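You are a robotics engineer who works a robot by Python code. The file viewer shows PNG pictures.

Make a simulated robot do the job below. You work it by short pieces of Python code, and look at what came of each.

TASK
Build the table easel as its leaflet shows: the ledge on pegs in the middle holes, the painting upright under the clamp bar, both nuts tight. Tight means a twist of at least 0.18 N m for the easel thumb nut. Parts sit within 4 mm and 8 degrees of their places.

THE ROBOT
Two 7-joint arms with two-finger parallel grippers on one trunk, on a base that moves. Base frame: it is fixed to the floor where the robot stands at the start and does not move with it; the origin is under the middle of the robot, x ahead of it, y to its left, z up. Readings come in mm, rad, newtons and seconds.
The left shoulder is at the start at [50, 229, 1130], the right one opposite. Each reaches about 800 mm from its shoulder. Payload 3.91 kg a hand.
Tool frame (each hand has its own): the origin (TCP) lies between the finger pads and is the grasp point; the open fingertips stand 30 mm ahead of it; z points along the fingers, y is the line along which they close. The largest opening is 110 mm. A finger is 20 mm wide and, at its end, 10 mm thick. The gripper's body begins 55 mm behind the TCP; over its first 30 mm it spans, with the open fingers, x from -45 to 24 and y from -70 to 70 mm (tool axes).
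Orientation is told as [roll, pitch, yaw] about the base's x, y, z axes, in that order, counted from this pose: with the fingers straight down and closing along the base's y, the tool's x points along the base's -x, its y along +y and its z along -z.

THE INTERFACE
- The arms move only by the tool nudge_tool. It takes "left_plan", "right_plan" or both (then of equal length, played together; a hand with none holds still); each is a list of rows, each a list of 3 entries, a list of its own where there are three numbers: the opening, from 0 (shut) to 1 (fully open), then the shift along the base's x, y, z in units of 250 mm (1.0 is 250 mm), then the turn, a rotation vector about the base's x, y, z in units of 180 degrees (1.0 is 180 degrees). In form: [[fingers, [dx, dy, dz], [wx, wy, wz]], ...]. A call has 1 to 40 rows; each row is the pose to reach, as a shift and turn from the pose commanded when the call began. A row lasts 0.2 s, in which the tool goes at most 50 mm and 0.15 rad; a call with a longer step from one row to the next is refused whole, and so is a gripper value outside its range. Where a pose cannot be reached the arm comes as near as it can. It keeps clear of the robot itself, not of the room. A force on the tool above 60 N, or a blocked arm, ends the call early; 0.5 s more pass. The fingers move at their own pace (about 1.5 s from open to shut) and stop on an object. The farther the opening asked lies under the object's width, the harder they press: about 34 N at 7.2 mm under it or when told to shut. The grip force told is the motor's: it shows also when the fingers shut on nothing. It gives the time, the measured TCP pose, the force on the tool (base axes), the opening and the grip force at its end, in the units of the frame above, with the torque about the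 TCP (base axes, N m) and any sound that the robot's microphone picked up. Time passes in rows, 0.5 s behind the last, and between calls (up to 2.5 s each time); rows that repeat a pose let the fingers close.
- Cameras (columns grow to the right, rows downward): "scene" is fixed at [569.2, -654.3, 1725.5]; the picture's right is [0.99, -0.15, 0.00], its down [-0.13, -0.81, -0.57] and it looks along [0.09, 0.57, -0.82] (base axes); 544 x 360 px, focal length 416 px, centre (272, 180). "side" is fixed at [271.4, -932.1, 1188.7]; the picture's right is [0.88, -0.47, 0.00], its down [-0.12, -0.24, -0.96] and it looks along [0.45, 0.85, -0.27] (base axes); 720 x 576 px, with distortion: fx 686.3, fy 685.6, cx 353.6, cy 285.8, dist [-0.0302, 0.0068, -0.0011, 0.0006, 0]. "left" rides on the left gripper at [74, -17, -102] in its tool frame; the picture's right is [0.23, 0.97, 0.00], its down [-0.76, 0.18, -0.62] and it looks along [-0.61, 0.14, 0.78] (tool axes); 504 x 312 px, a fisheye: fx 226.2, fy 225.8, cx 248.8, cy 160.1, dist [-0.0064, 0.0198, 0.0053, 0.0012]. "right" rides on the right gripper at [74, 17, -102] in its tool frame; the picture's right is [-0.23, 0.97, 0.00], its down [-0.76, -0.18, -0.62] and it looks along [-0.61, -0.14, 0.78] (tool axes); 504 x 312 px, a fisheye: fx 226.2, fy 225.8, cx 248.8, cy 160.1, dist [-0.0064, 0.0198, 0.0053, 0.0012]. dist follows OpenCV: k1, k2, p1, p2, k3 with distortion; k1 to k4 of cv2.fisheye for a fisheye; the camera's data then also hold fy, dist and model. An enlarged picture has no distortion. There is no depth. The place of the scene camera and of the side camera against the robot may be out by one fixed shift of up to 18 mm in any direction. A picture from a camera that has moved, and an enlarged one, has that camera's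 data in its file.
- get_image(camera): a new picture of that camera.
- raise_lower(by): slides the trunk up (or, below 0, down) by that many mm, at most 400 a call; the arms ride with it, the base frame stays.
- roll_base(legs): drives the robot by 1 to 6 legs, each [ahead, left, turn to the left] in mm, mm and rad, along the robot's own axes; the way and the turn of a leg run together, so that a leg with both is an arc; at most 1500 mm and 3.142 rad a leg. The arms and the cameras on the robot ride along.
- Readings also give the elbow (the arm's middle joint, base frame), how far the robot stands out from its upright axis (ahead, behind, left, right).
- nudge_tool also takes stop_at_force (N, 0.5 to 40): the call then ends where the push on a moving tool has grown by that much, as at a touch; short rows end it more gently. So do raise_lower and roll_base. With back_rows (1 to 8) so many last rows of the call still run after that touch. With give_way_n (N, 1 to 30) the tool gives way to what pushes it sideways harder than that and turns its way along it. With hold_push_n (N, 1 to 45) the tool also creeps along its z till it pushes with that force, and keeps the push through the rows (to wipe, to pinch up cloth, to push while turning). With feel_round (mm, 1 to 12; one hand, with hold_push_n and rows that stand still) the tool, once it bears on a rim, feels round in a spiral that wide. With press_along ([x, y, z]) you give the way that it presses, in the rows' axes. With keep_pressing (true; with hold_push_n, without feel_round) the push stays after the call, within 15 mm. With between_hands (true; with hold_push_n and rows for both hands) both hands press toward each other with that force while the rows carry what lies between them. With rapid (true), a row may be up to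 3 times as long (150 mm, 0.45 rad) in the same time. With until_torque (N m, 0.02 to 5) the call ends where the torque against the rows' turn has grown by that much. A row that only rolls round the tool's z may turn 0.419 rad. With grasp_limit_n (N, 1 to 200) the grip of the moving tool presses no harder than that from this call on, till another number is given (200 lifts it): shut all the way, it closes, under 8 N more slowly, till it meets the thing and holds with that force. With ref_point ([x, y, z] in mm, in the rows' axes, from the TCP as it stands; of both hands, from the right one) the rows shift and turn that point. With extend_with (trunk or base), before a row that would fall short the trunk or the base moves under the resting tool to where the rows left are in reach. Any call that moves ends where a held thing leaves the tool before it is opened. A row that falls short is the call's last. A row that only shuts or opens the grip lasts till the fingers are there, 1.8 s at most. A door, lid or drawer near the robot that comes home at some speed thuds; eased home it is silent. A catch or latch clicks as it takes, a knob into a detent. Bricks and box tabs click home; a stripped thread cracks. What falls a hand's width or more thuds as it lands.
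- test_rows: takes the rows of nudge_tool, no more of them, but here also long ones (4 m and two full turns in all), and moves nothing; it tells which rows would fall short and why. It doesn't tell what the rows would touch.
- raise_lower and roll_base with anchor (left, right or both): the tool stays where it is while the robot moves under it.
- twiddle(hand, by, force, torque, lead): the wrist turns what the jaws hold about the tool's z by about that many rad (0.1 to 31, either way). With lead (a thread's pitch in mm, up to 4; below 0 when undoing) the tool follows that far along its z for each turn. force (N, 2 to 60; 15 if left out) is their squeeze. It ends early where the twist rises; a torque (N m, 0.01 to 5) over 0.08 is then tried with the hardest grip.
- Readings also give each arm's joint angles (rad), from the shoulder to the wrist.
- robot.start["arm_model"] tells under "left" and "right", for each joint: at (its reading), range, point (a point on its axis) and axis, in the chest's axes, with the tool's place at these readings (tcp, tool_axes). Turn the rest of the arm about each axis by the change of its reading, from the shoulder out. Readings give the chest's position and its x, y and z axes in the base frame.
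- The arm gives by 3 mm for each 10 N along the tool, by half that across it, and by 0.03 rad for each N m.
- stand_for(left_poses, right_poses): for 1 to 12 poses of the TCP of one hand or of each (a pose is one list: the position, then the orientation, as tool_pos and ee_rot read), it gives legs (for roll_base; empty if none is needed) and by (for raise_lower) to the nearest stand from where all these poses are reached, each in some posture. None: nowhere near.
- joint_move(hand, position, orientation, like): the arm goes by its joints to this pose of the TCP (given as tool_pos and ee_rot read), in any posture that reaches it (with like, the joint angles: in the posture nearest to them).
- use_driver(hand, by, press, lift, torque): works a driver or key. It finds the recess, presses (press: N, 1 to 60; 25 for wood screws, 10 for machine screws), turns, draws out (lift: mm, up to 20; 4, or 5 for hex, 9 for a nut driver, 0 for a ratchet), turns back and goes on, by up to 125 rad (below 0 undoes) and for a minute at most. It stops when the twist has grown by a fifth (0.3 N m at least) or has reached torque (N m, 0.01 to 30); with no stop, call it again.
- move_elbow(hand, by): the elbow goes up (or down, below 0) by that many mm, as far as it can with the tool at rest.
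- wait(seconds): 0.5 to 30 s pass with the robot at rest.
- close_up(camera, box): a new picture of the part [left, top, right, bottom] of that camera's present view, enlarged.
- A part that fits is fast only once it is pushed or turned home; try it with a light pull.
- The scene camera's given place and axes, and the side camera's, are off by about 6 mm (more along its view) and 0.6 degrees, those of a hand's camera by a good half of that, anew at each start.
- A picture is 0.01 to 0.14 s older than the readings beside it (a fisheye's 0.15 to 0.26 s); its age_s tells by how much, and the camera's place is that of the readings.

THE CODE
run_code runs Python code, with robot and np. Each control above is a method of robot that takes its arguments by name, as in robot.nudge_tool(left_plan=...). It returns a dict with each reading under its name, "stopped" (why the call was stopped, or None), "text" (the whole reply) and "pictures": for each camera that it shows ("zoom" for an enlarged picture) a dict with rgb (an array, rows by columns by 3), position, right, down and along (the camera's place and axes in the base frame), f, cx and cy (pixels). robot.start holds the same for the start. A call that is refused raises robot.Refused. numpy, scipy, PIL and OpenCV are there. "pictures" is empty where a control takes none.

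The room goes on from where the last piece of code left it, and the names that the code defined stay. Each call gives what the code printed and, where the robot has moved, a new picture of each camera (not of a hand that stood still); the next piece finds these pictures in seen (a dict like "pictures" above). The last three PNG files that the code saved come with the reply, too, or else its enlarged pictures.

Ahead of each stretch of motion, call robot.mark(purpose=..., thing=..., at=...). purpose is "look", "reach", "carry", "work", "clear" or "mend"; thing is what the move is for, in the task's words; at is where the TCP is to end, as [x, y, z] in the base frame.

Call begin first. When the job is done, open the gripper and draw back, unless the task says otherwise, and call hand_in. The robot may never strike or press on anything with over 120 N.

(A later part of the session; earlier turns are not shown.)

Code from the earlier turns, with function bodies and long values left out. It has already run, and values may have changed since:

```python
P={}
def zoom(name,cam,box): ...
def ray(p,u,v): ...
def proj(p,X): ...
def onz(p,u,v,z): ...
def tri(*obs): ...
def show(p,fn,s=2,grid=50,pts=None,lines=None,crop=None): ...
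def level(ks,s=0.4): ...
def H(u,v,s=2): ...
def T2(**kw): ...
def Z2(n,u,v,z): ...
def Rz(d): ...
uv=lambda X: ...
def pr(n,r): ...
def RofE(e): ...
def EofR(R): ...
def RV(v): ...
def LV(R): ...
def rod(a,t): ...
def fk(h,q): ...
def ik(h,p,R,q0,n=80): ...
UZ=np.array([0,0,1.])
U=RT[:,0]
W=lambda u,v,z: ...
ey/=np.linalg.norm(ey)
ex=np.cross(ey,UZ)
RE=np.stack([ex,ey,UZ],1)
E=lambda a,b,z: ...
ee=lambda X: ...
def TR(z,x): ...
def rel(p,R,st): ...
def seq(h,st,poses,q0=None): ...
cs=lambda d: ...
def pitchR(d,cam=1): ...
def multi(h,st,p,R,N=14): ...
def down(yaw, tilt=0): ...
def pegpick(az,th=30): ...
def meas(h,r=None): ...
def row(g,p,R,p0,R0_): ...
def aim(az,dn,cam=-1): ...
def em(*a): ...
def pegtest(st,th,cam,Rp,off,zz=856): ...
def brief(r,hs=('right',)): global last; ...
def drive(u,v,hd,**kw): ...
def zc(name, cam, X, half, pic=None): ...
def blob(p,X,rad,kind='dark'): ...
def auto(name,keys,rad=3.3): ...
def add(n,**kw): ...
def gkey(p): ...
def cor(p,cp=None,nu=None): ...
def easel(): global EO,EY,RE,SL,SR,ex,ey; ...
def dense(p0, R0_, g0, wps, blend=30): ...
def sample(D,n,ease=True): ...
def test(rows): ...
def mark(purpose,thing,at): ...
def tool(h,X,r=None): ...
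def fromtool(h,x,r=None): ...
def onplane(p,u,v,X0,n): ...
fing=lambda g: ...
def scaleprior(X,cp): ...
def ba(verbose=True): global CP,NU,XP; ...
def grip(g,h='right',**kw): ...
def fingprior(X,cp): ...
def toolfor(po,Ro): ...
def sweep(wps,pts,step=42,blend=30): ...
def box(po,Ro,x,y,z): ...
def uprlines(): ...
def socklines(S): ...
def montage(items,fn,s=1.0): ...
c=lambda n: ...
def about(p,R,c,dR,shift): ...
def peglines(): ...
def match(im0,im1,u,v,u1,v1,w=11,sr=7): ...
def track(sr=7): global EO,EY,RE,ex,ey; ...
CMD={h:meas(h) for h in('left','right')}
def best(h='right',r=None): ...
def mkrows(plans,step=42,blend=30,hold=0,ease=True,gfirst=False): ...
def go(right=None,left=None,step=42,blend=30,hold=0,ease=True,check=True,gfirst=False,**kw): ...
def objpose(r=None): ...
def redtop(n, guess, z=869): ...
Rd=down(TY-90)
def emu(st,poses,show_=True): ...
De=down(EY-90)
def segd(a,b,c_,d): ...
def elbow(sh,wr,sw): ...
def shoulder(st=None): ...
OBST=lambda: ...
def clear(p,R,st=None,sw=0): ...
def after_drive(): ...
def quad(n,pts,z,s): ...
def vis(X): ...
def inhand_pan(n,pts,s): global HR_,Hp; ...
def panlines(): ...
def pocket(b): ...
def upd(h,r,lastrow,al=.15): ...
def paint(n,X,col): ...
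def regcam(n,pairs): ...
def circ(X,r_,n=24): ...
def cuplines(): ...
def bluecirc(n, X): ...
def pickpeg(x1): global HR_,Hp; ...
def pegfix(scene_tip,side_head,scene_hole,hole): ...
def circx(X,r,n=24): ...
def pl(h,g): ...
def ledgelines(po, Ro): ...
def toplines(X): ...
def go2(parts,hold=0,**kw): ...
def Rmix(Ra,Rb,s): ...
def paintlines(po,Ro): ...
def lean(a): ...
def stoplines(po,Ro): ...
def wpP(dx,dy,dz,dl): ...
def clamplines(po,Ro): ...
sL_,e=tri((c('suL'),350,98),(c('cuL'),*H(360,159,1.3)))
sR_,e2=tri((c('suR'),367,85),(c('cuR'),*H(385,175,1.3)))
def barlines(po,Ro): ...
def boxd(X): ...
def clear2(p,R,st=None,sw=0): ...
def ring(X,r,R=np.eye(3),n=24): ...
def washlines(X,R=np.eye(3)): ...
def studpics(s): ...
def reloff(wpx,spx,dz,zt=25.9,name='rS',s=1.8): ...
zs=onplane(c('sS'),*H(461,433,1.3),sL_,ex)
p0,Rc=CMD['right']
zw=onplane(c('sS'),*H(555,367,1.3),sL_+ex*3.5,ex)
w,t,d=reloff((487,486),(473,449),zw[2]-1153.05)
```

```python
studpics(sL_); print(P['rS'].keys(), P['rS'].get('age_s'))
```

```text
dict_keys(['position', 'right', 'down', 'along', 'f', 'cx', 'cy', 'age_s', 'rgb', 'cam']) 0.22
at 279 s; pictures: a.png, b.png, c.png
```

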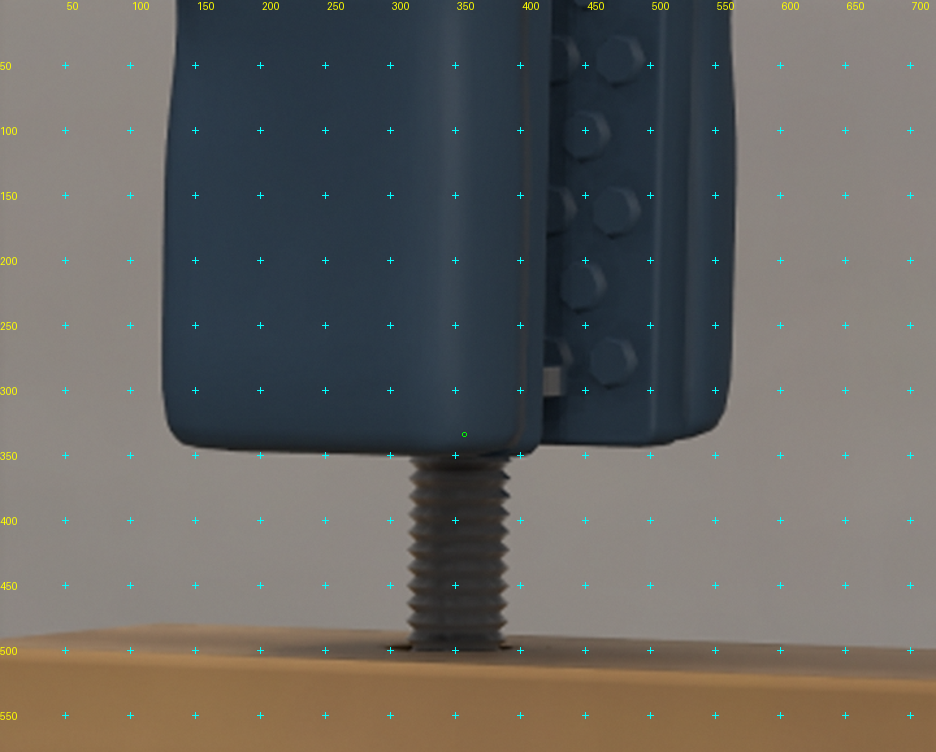

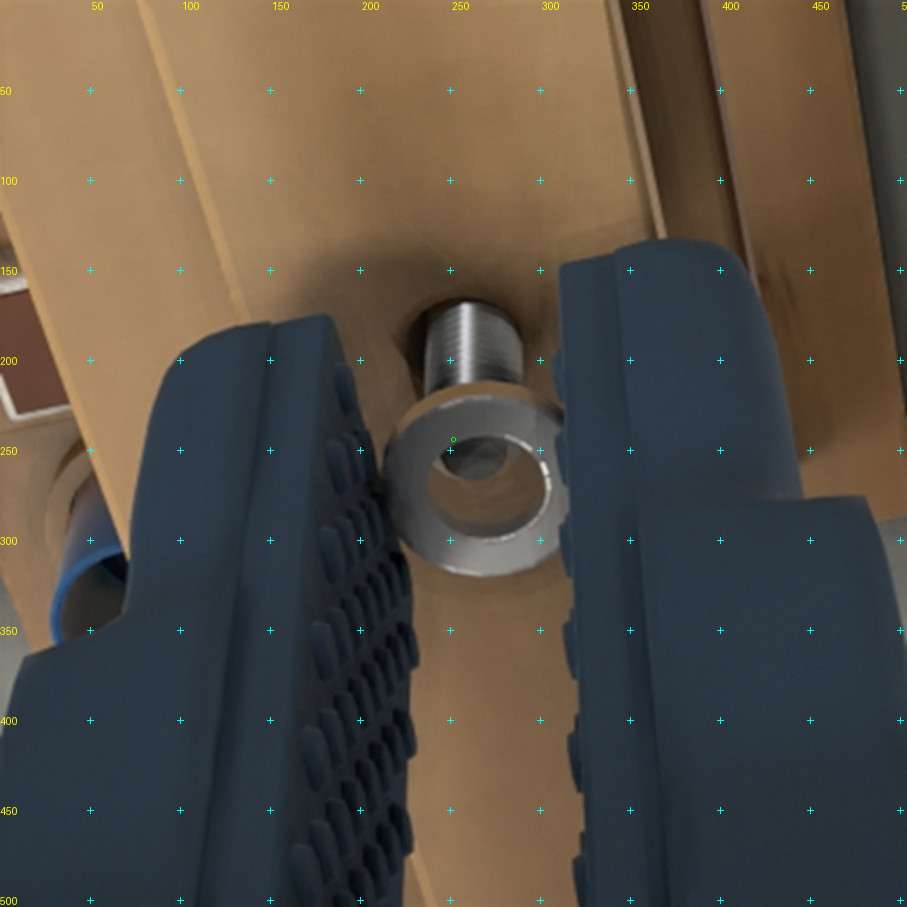

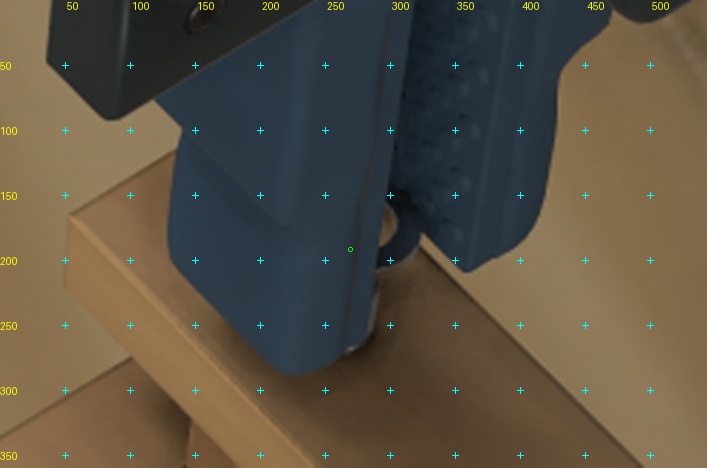

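```python
p0,Rc=CMD['right']
p1=p0-ex*0.65-ey*0.5
r=go2([([(p1-[0,0,0.6],Rc,0)],2,1,False),([(p1-[0,0,5],Rc,0)],1.5,1,False),([(p1-[0,0,10.3],Rc,0)],2.7,1,False)],stop_at_force=3)
studpics(sL_-[0,0,6])
```

```text
6 rows
right p [ 715.6 -240.5 1173.2] uv [ 620.87 -429.47 1173.2 ] E [  -2.04   94.75 1173.2 ] rot [  0.06   0.06 -62.17] F [-0.1, 0.8, 0.8] T [0.02, 0.0, -0.03] gap 11.5 grip 9.3
   q [1.796, 1.504, -1.527, 1.775, -1.501, 1.827, -1.401] elbow uv [ 342.21 -517.25 1283.5 ]
   stopped: None | t 280.3 chest [194.3, 69.3, 1275.0]
   > right joints allow a turn about the tool's z of: [4.363, -1.571]
   > stops so far: 1
   meas-cmd (E axes) [-0.15  0.98  0.66] [ 0.01 -0.1   0.01]
at 280 s; pictures: scene, right, side, a.png, b.png, c.png
```

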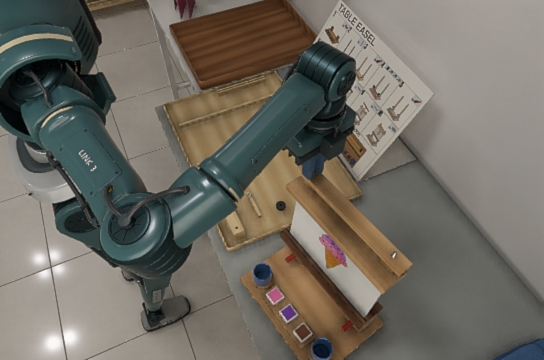

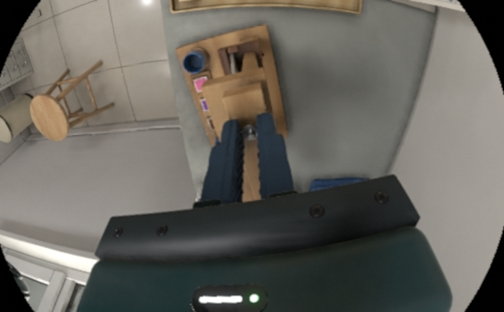

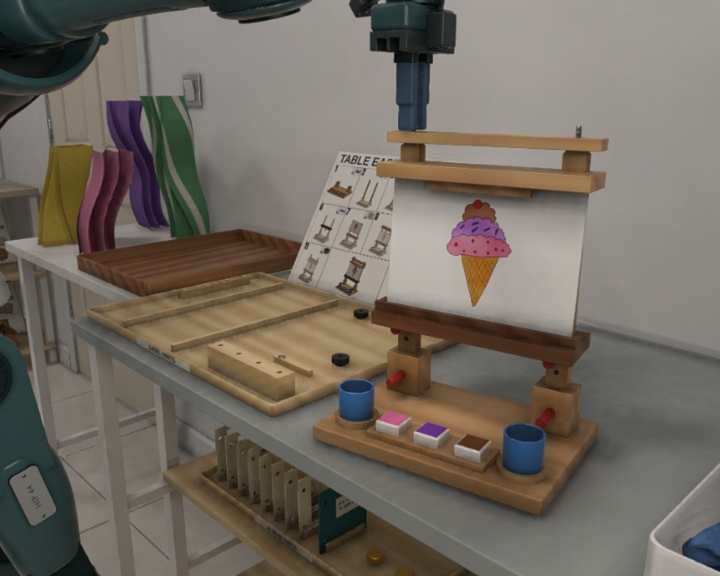

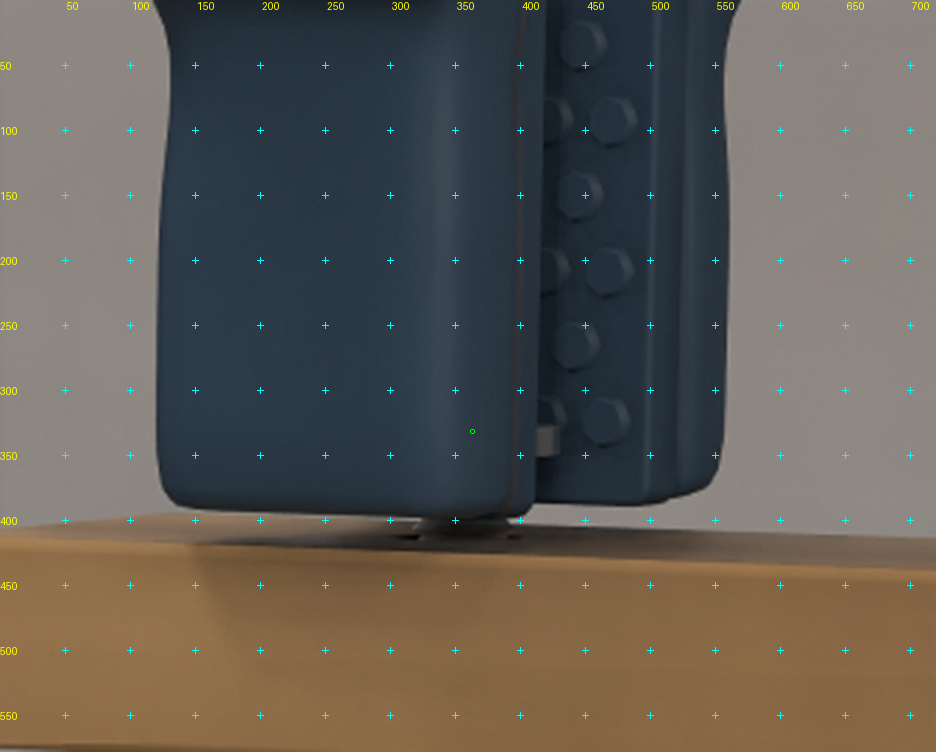

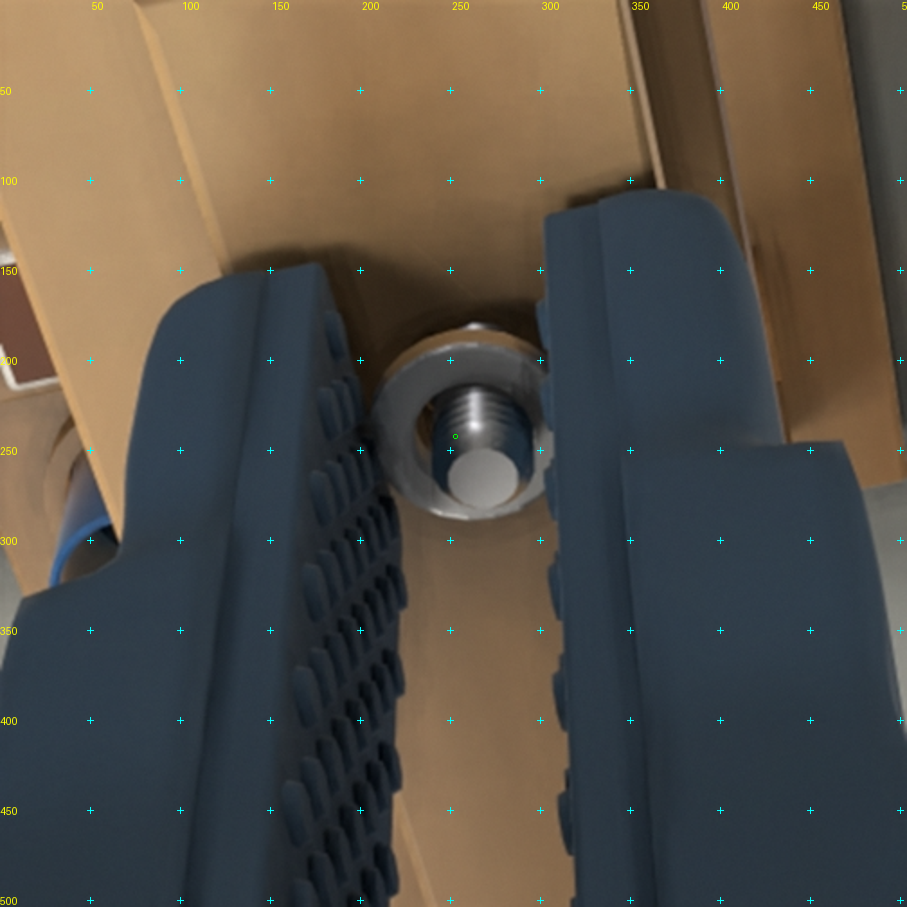

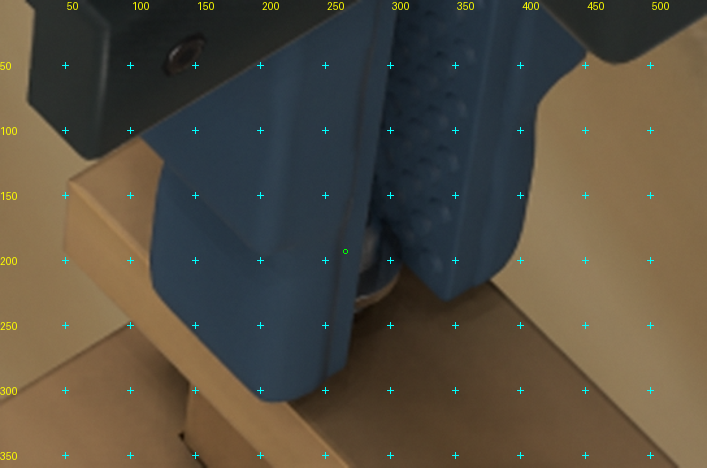

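```python
p0,Rc=CMD['right']
mark('clear','washer',p0+[0,0,30])
grip(0.19)
wq=W(579.5,-223,816.8); pg=W(580.0,-224.0,842.8)
mark('reach','washer',pg)
wp=[(p0+[0,0,35],Rc,0.19),(W(592,-320,1195),Rmix(De,Rd,.5),0.19),(W(580,-235,1060),Rd,0.19),(pg+[0,0,60],Rd,0.19),(pg+[0,0,13],Rd,0.19)]
r=go(right=wp,blend=30,hold=2)
zc('s17','side',wq+[0,0,6],30); zc('r17','right',wq,30); zc('sS','side',sL_-[0,0,6],22); zc('cS','scene',sL_-[0,0,6],25)
L=washlines(wq)+fing(21)
show(c('s17'),'a.png',1.2,lines=L); show(c('r17'),'b.png',1.5,lines=L); montage([(P['sS'],dict()),(P['cS'],dict())],'c.png',1)
```

```text
right p [ 715.6 -240.5 1173. ] uv [ 620.87 -429.47 1173.  ] E [  -2.04   94.75 1173.  ] rot [  0.06   0.06 -62.17] F [-0.4, 0.0, 0.4] T [0.0, 0.02, 0.02] gap 21.6 grip 0.0
   q [1.796, 1.504, -1.527, 1.775, -1.501, 1.827, -1.401] elbow uv [ 342.21 -517.25 1283.5 ]
   stopped: None | t 280.8 chest [194.3, 69.3, 1275.0]
   > right joints allow a turn about the tool's z of: [4.363, -1.571]
   > stops so far: 1
16 rows
right p [619.  -53.6 854.9] uv [ 579.87 -223.12  854.9 ] E [ -0.68 305.14 854.9 ] rot [ -0.06   0.11 -73.97] F [-0.2, -0.1, 0.4] T [0.01, -0.01, -0.02] gap 21.6 grip 0.0
   q [1.176, 1.026, -1.89, 1.93, -2.044, 1.052, -0.415] elbow uv [ 462.38 -450.66 1198.1 ]
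   stopped: None | t 284.1 chest [195.3, 68.4, 1274.9]
   > right joints allow a turn about the tool's z of: [3.491, -2.793]
   > stops so far: 1
   meas-cmd (E axes) [ 0.09  0.42 -0.82] [ 0.16  0.02 -0.05]
at 284 s; pictures: scene, right, side, a.png, b.png, c.png
```

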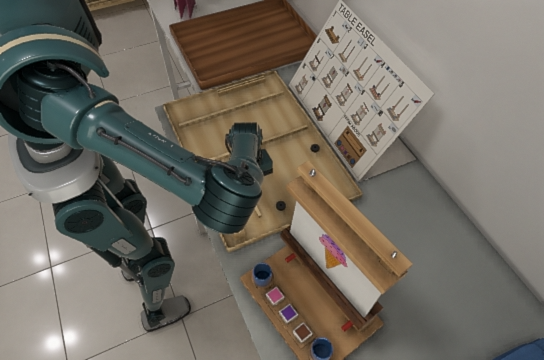

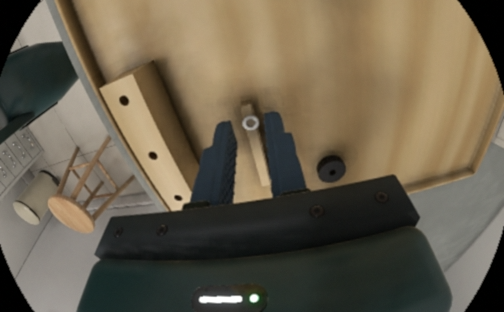

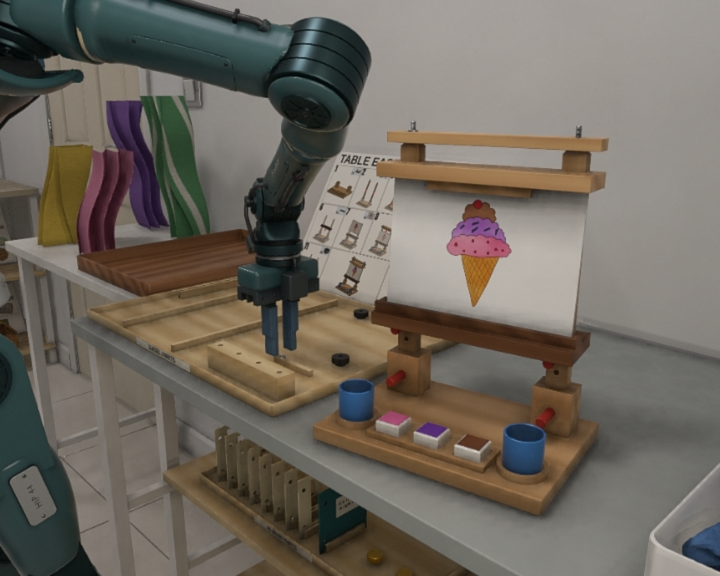

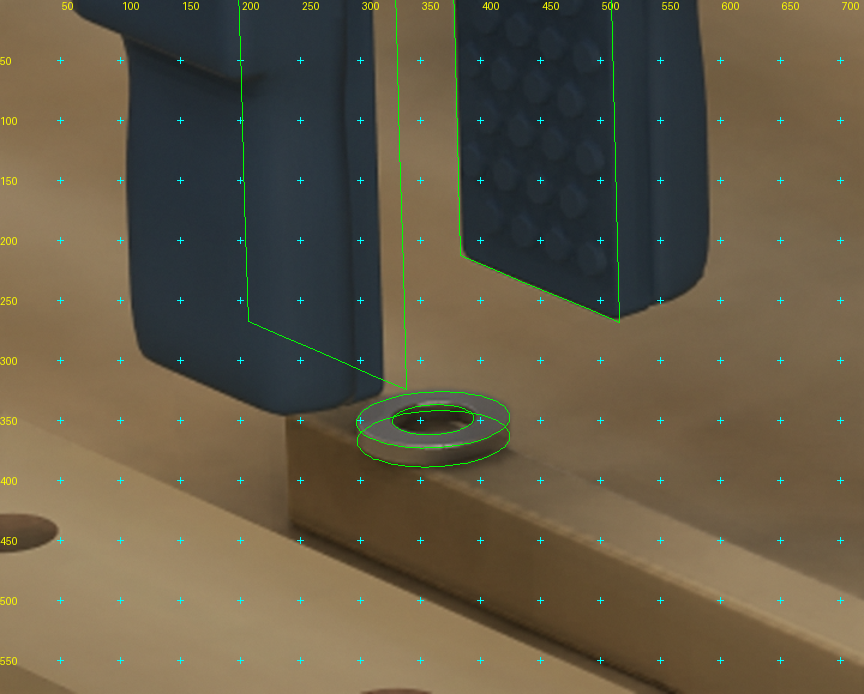

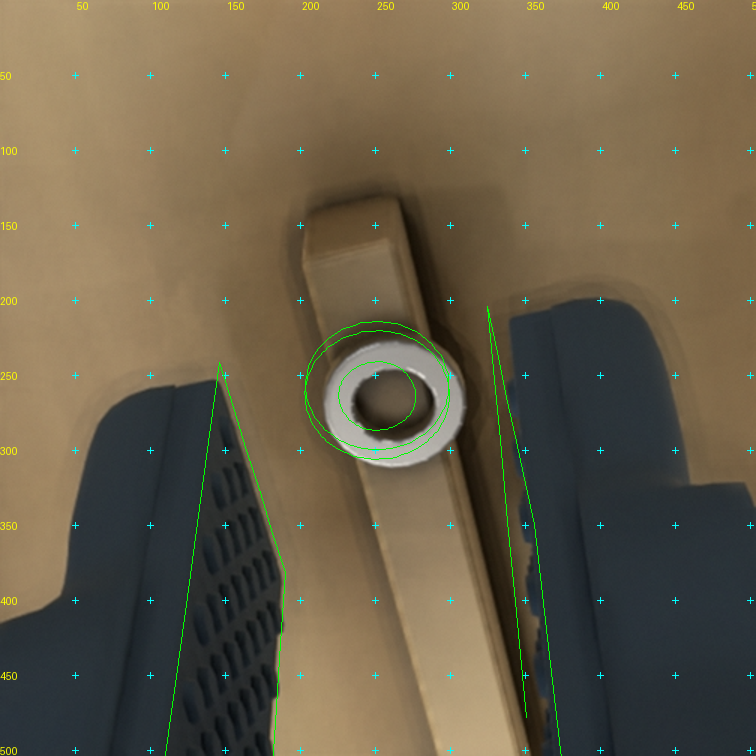

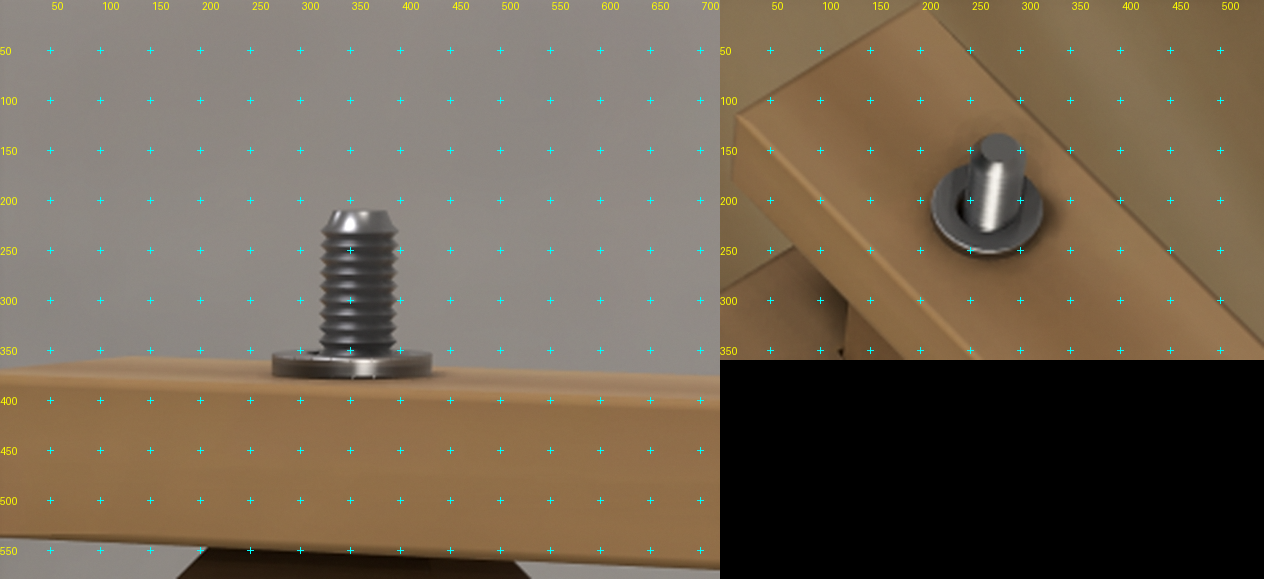

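```python
p0,Rc=CMD['right']
r=go2([([(p0-U*0.2-[0,0,12.7],Rd,0.19)],4.5,1,False)],stop_at_force=4)
grip(0,grasp_limit_n=10)
zc('r18','right',wq,30); zc('s18','side',wq+[0,0,4],25)
zc('sS','side',sR_-[0,0,3],22); zc('cS','scene',sR_-[0,0,3],25)
show(c('r18'),'a.png',1.4); show(c('s18'),'b.png',1.2); montage([(P['sS'],dict(pts=[sR_])),(P['cS'],dict(pts=[sR_]))],'c.png',1)
```

```text
3 rows
right p [619.2 -54.2 842.2] uv [ 579.9  -223.75  842.2 ] E [ -0.78 304.51 842.2 ] rot [ -0.17   0.23 -73.97] F [0.0, 0.1, -0.9] T [0.0, 0.02, 0.04] gap 21.6 grip 0.0
   q [1.152, 1.007, -1.894, 1.897, -2.058, 1.028, -0.414] elbow uv [ 459.43 -450.44 1195.3 ]
   stopped: None | t 285.1 chest [195.4, 68.4, 1274.9]
   > right joints allow a turn about the tool's z of: [3.491, -2.793]
   > stops so far: 1
   meas-cmd (E axes) [ 0.53  0.01 -0.41] [ 0.23  0.06 -0.08]
right p [619.1 -54.2 842.2] uv [ 579.8  -223.72  842.2 ] E [ -0.87 304.56 842.2 ] rot [ -0.17   0.23 -73.97] F [-0.8, -0.8, -0.8] T [-0.03, 0.01, 0.02] gap 11.5 grip 8.5
   q [1.152, 1.007, -1.894, 1.897, -2.058, 1.028, -0.414] elbow uv [ 459.43 -450.44 1195.3 ]
   stopped: None | t 286.3 chest [195.3, 68.4, 1274.9]
   > right joints allow a turn about the tool's z of: [3.491, -2.793]
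   > stops so far: 1
at 286 s; pictures: scene, right, side, a.png, b.png, c.png
```

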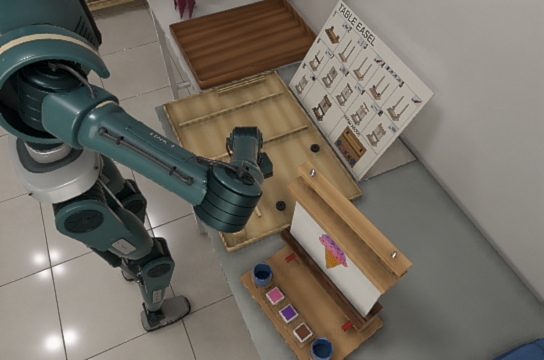

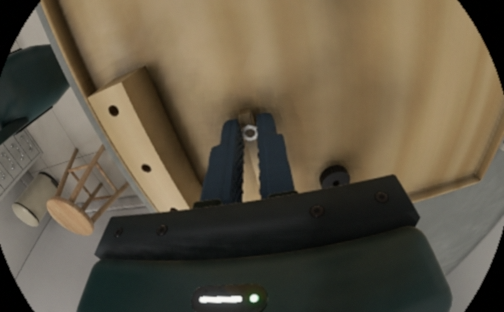

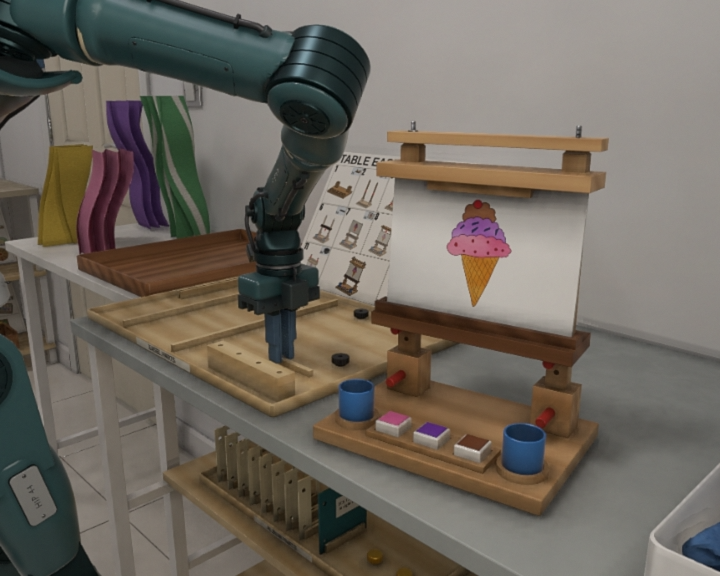

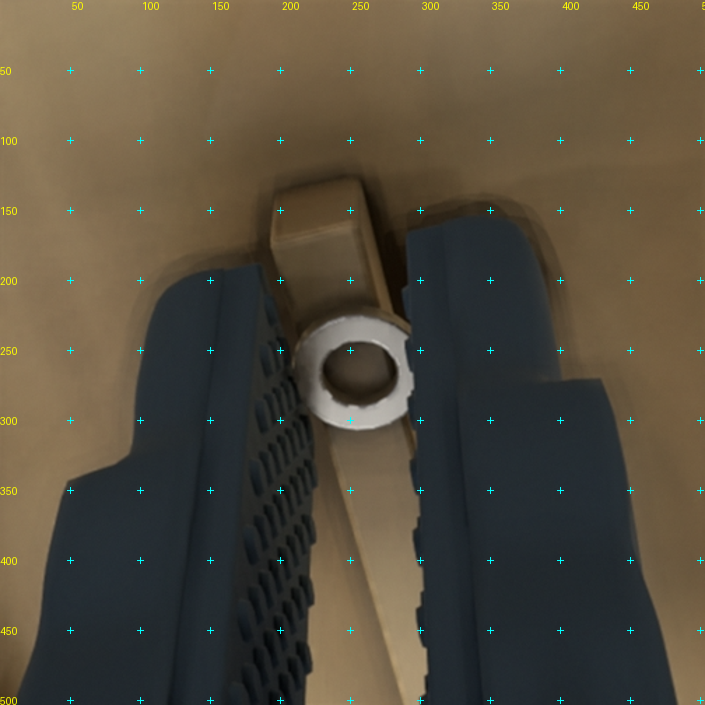

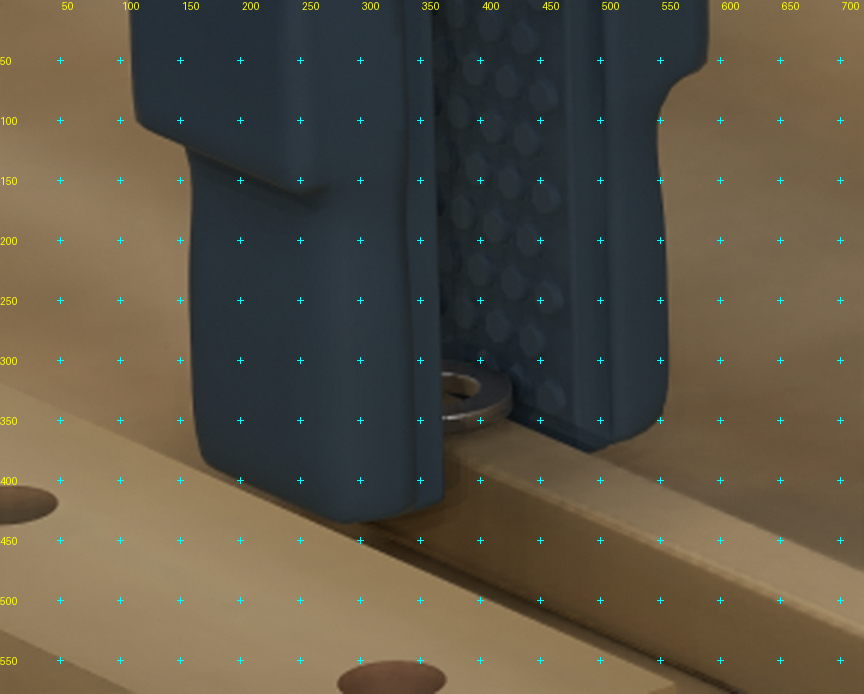

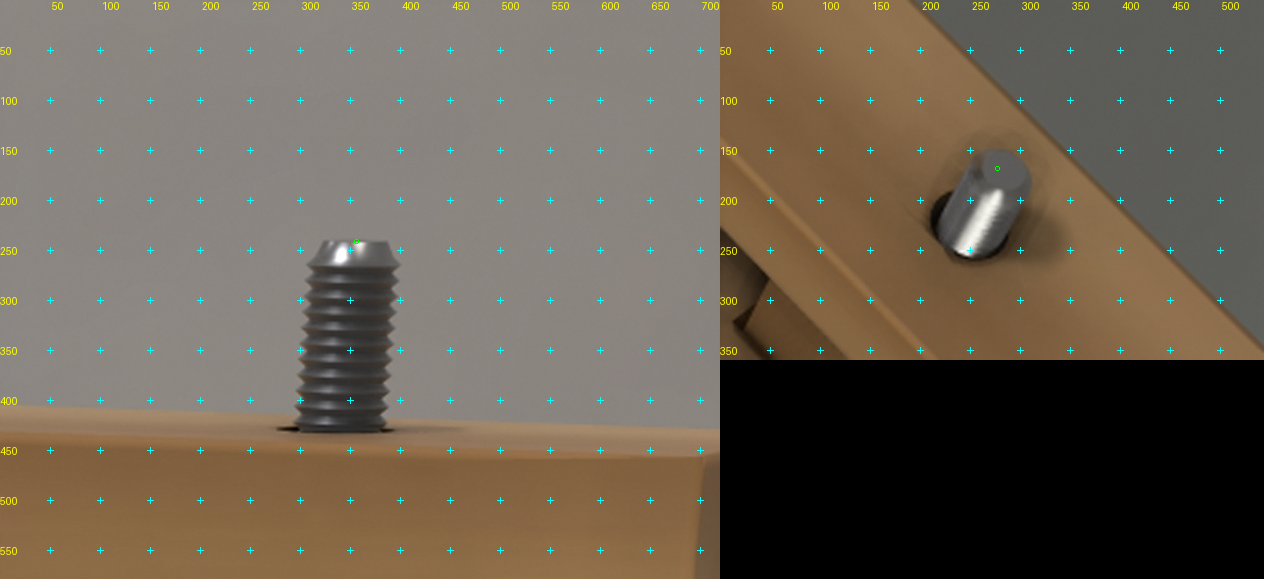

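```python
p0,Rc=CMD['right']
pt=sR_*[1,1,0]+ex*0.7-ey*0.3+[0,0,1183.5]
mark('carry','washer',pt-[0,0,12])
wp=[(p0+[0,0,200],Rd,0),(W(585,-300,1207),Rmix(Rd,De,.7),0),(pt+[0,0,24],De,0)]
r=go2([(wp,42,50,True),([(pt+[0,0,6],De,0)],9,1,False),([(pt,De,0)],3,1,False)],hold=3)
studpics(sR_)
```

```text
27 rows
right p [ 805.  -408.3 1184.2] uv [ 660.24 -615.48 1184.2 ] E [  -0.9   -95.37 1184.2 ] rot [ -0.06  -0.23 -62.57] F [0.0, 0.3, 0.2] T [-0.02, -0.02, 0.03] gap 11.5 grip 8.5
   q [1.772, 1.333, -1.464, 0.923, -1.721, 1.836, -2.107] elbow uv [ 393.02 -500.59 1298.5 ]
   stopped: None | t 291.8 chest [195.5, 68.4, 1275.8]
   > right joints allow a turn about the tool's z of: [5.061, -0.873]
   > stops so far: 1
   meas-cmd (E axes) [ 0.91 -0.23  0.19] [-0.22 -0.03 -0.24]
at 292 s; pictures: scene, right, side, a.png, b.png, c.png
```

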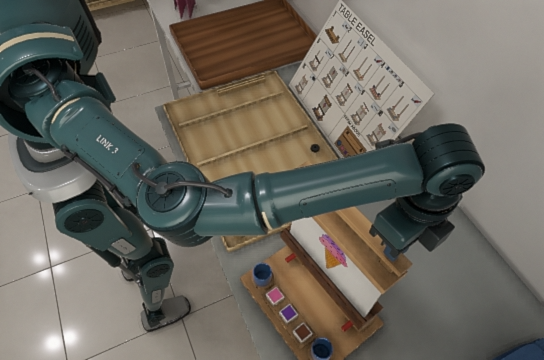

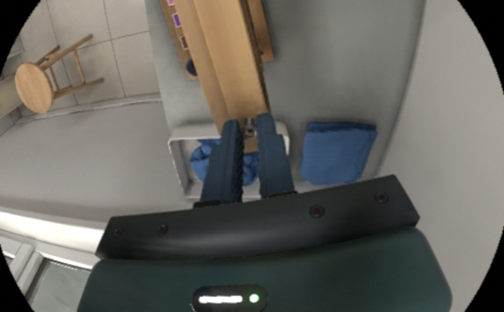

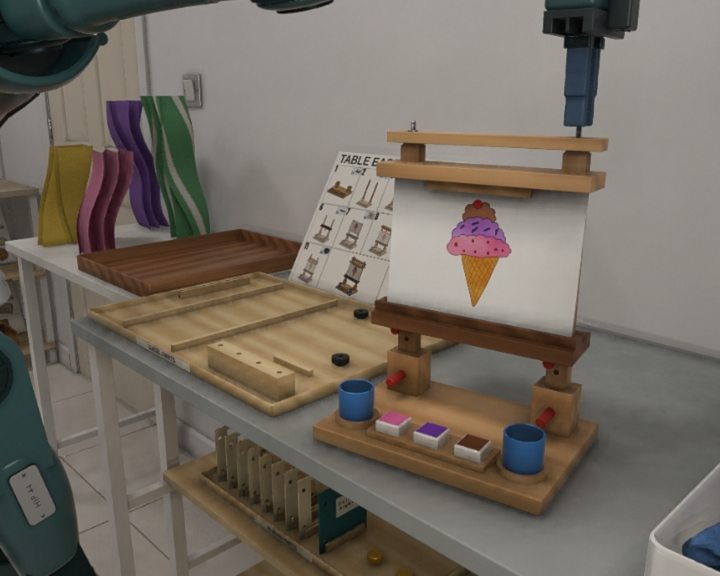

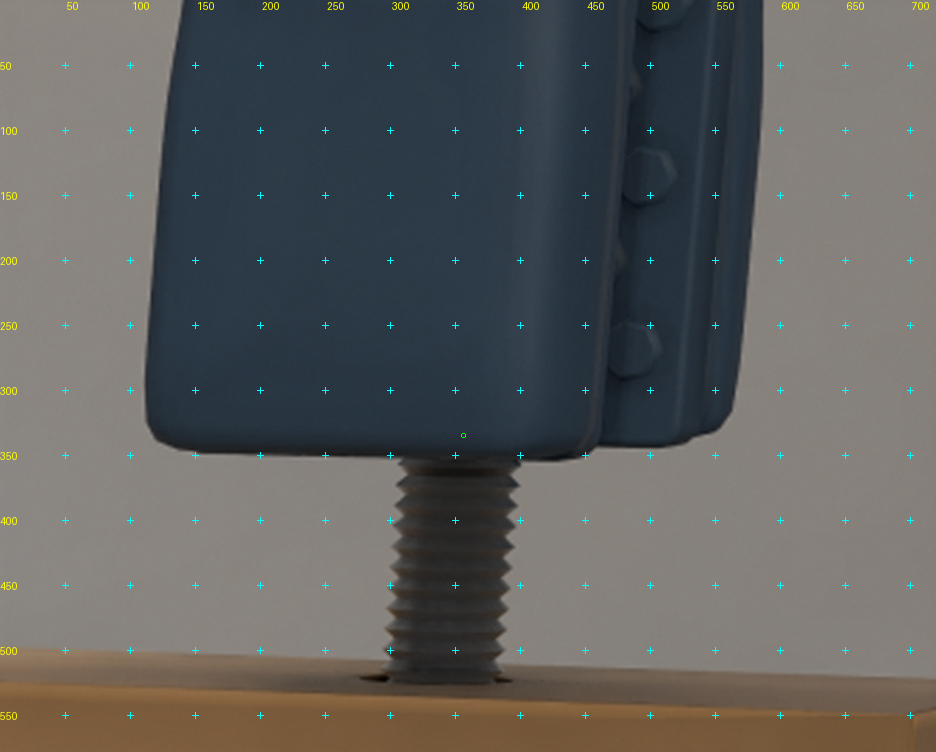

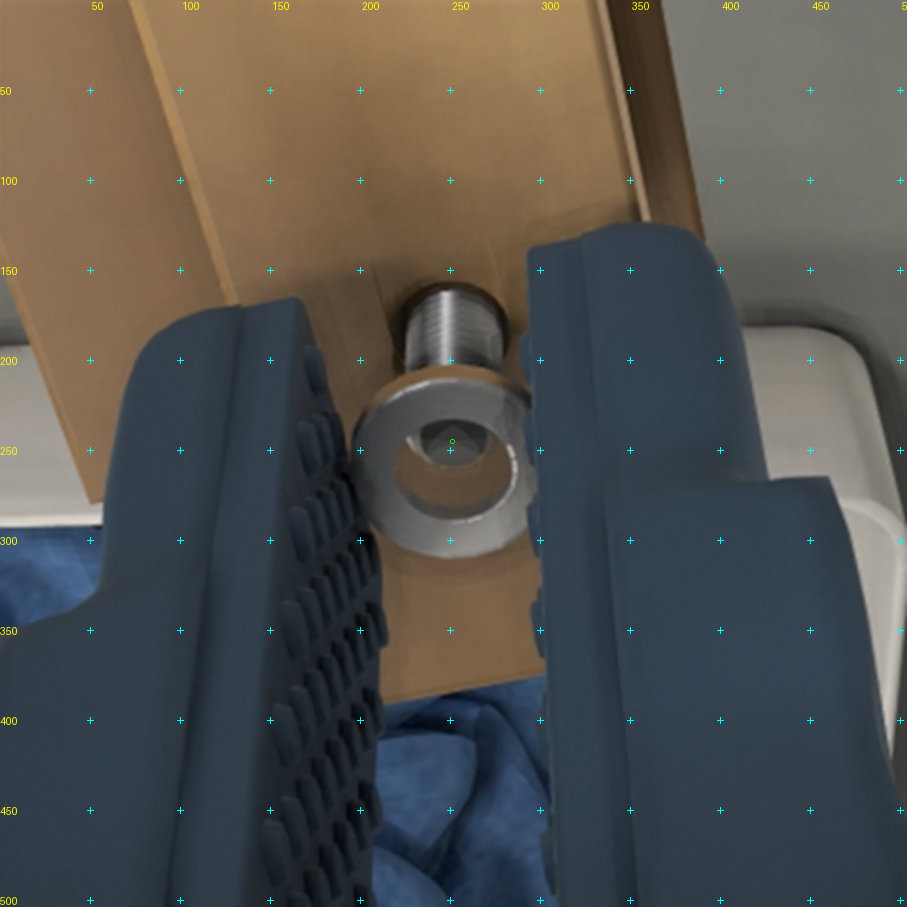

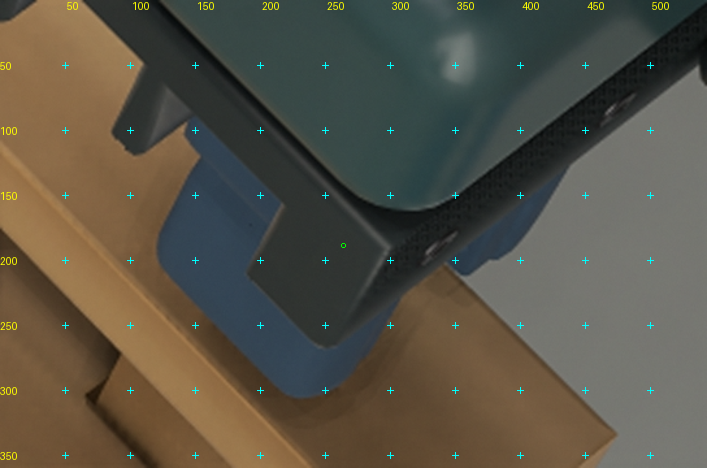

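```python
zf=onplane(c('sS'),*H(520,460,1.3),sR_-ex*13,ex)[2]; print(zf)
w,t,d=reloff((455,468),(454,436),zf+4.7-1153.0); print(d)
p0,Rc=CMD['right']
if np.linalg.norm(d[:2])<0.8:
    p1=p0+ex*d[0]+ey*d[1]
    r=go2([([(p1-[0,0,0.8],Rc,0)],2,1,False),([(p1-[0,0,5],Rc,0)],1.5,1,False),([(p1-[0,0,10.3],Rc,0)],2.7,1,False)],stop_at_force=3)
    studpics(sR_-[0,0,6])
```

```text
1152.4672728243117
[-0.13 -0.39 -4.17]
6 rows
right p [ 804.  -408.4 1172.9] uv [ 659.25 -615.3  1172.9 ] E [  -1.84  -95.   1172.9 ] rot [  0.06  -0.11 -62.68] F [0.7, -0.2, 0.2] T [0.02, 0.04, 0.02] gap 11.5 grip 8.6
   q [1.745, 1.344, -1.47, 0.932, -1.707, 1.81, -2.103] elbow uv [ 390.36 -498.99 1294.7 ]
   stopped: None | t 293.4 chest [195.5, 68.4, 1275.8]
   > right joints allow a turn about the tool's z of: [5.061, -0.873]
   > stops so far: 1
   meas-cmd (E axes) [-0.27 -0.31 -0.8 ] [-0.13  0.01 -0.34]
at 293 s; pictures: scene, right, side, a.png, b.png, c.png
```

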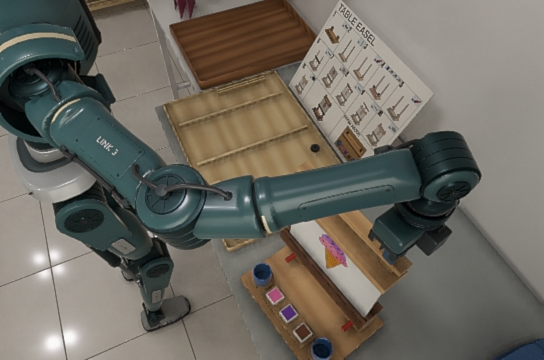

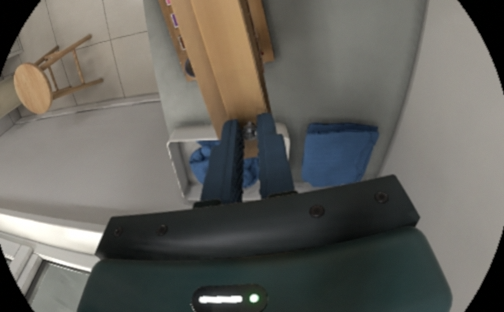

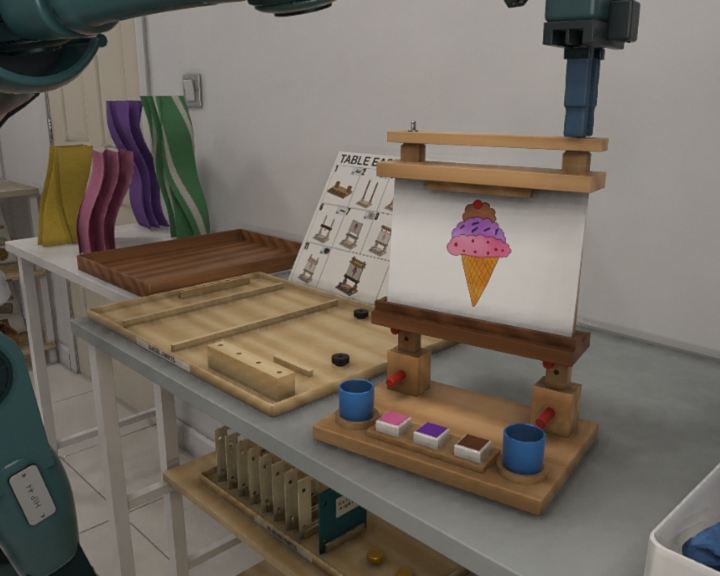

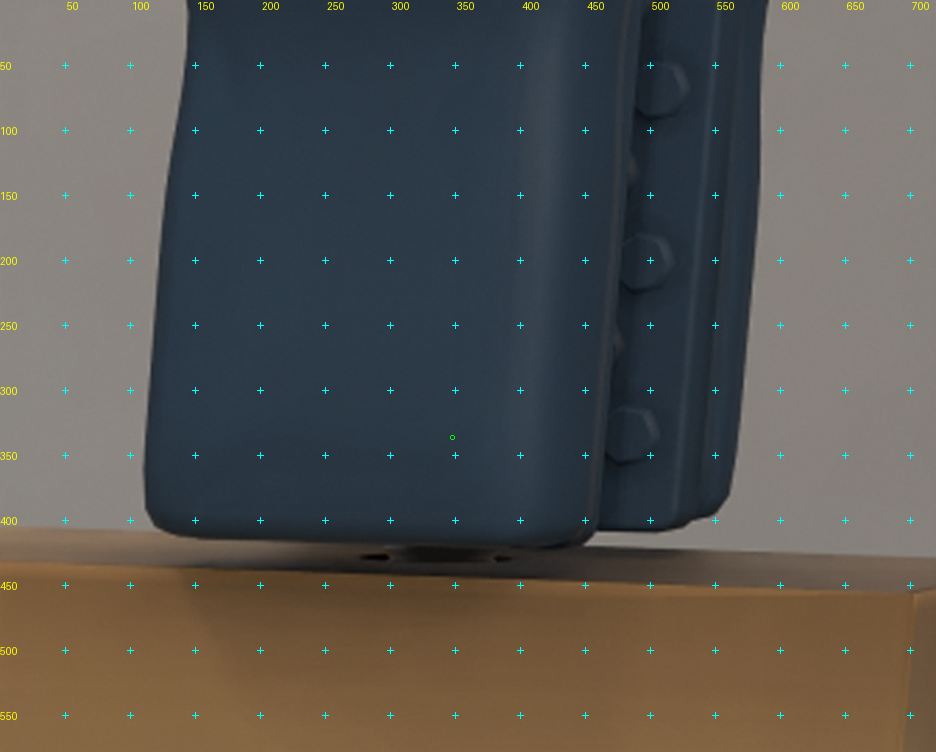

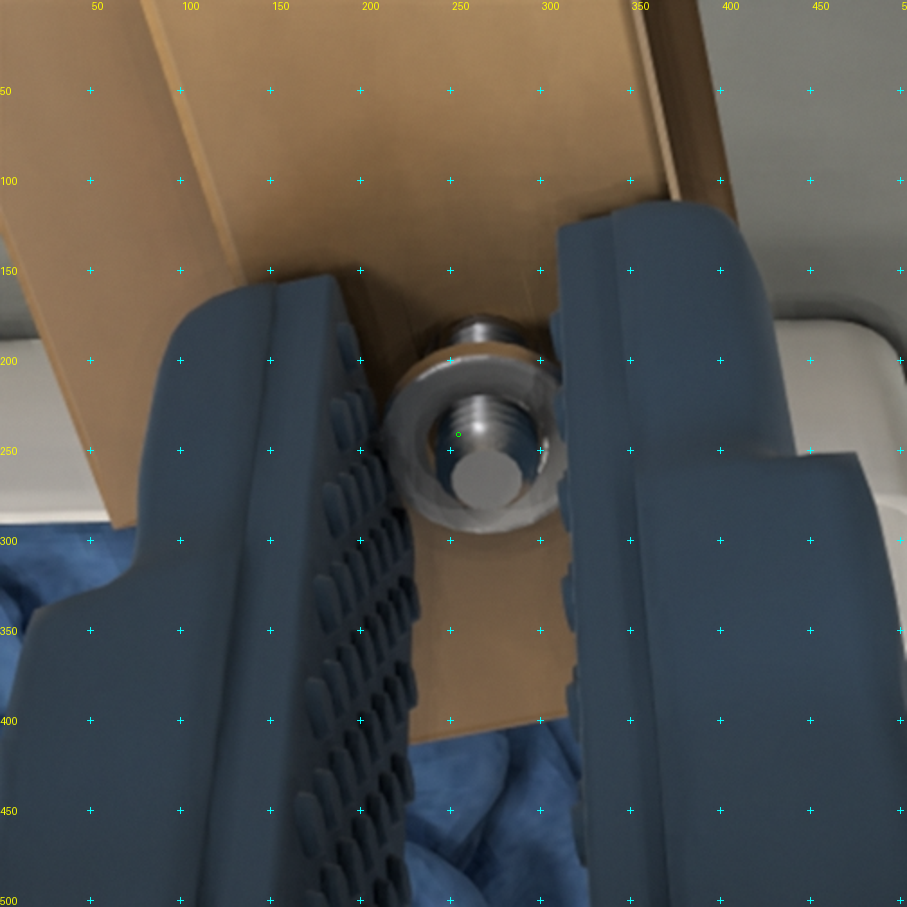

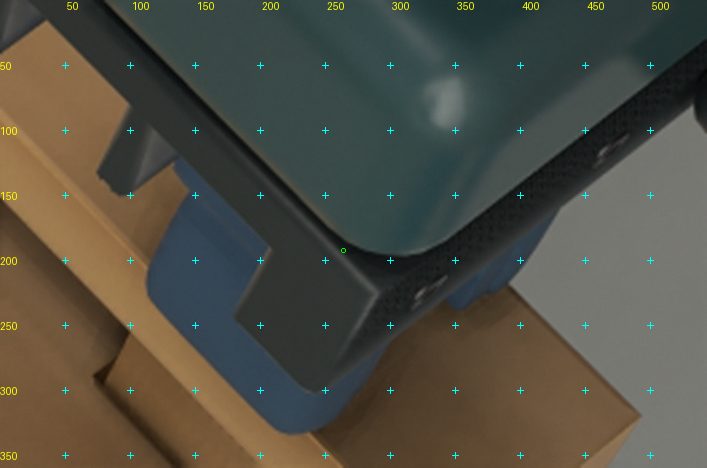

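```python
n1=W(638,-284.8,818.8); n2=W(803,-150,818.8)
zc('n1s','side',n1-[0,0,6],25); zc('n2s','side',n2-[0,0,6],25); zc('n2c','scene',n2-[0,0,6],30); zc('n1c','scene',n1-[0,0,6],30)
montage([(P['n1s'],dict(pts=[n1])),(P['n2s'],dict(pts=[n2]))],'a.png',1)
montage([(P['n1c'],dict(pts=[n1])),(P['n2c'],dict(pts=[n2]))],'b.png',1.3)
z=zoom('lf','side',[292,240,372,304]); show(z,'c.png',1.5,grid=0)
```

```text
at 293 s; pictures: a.png, b.png, c.png
```

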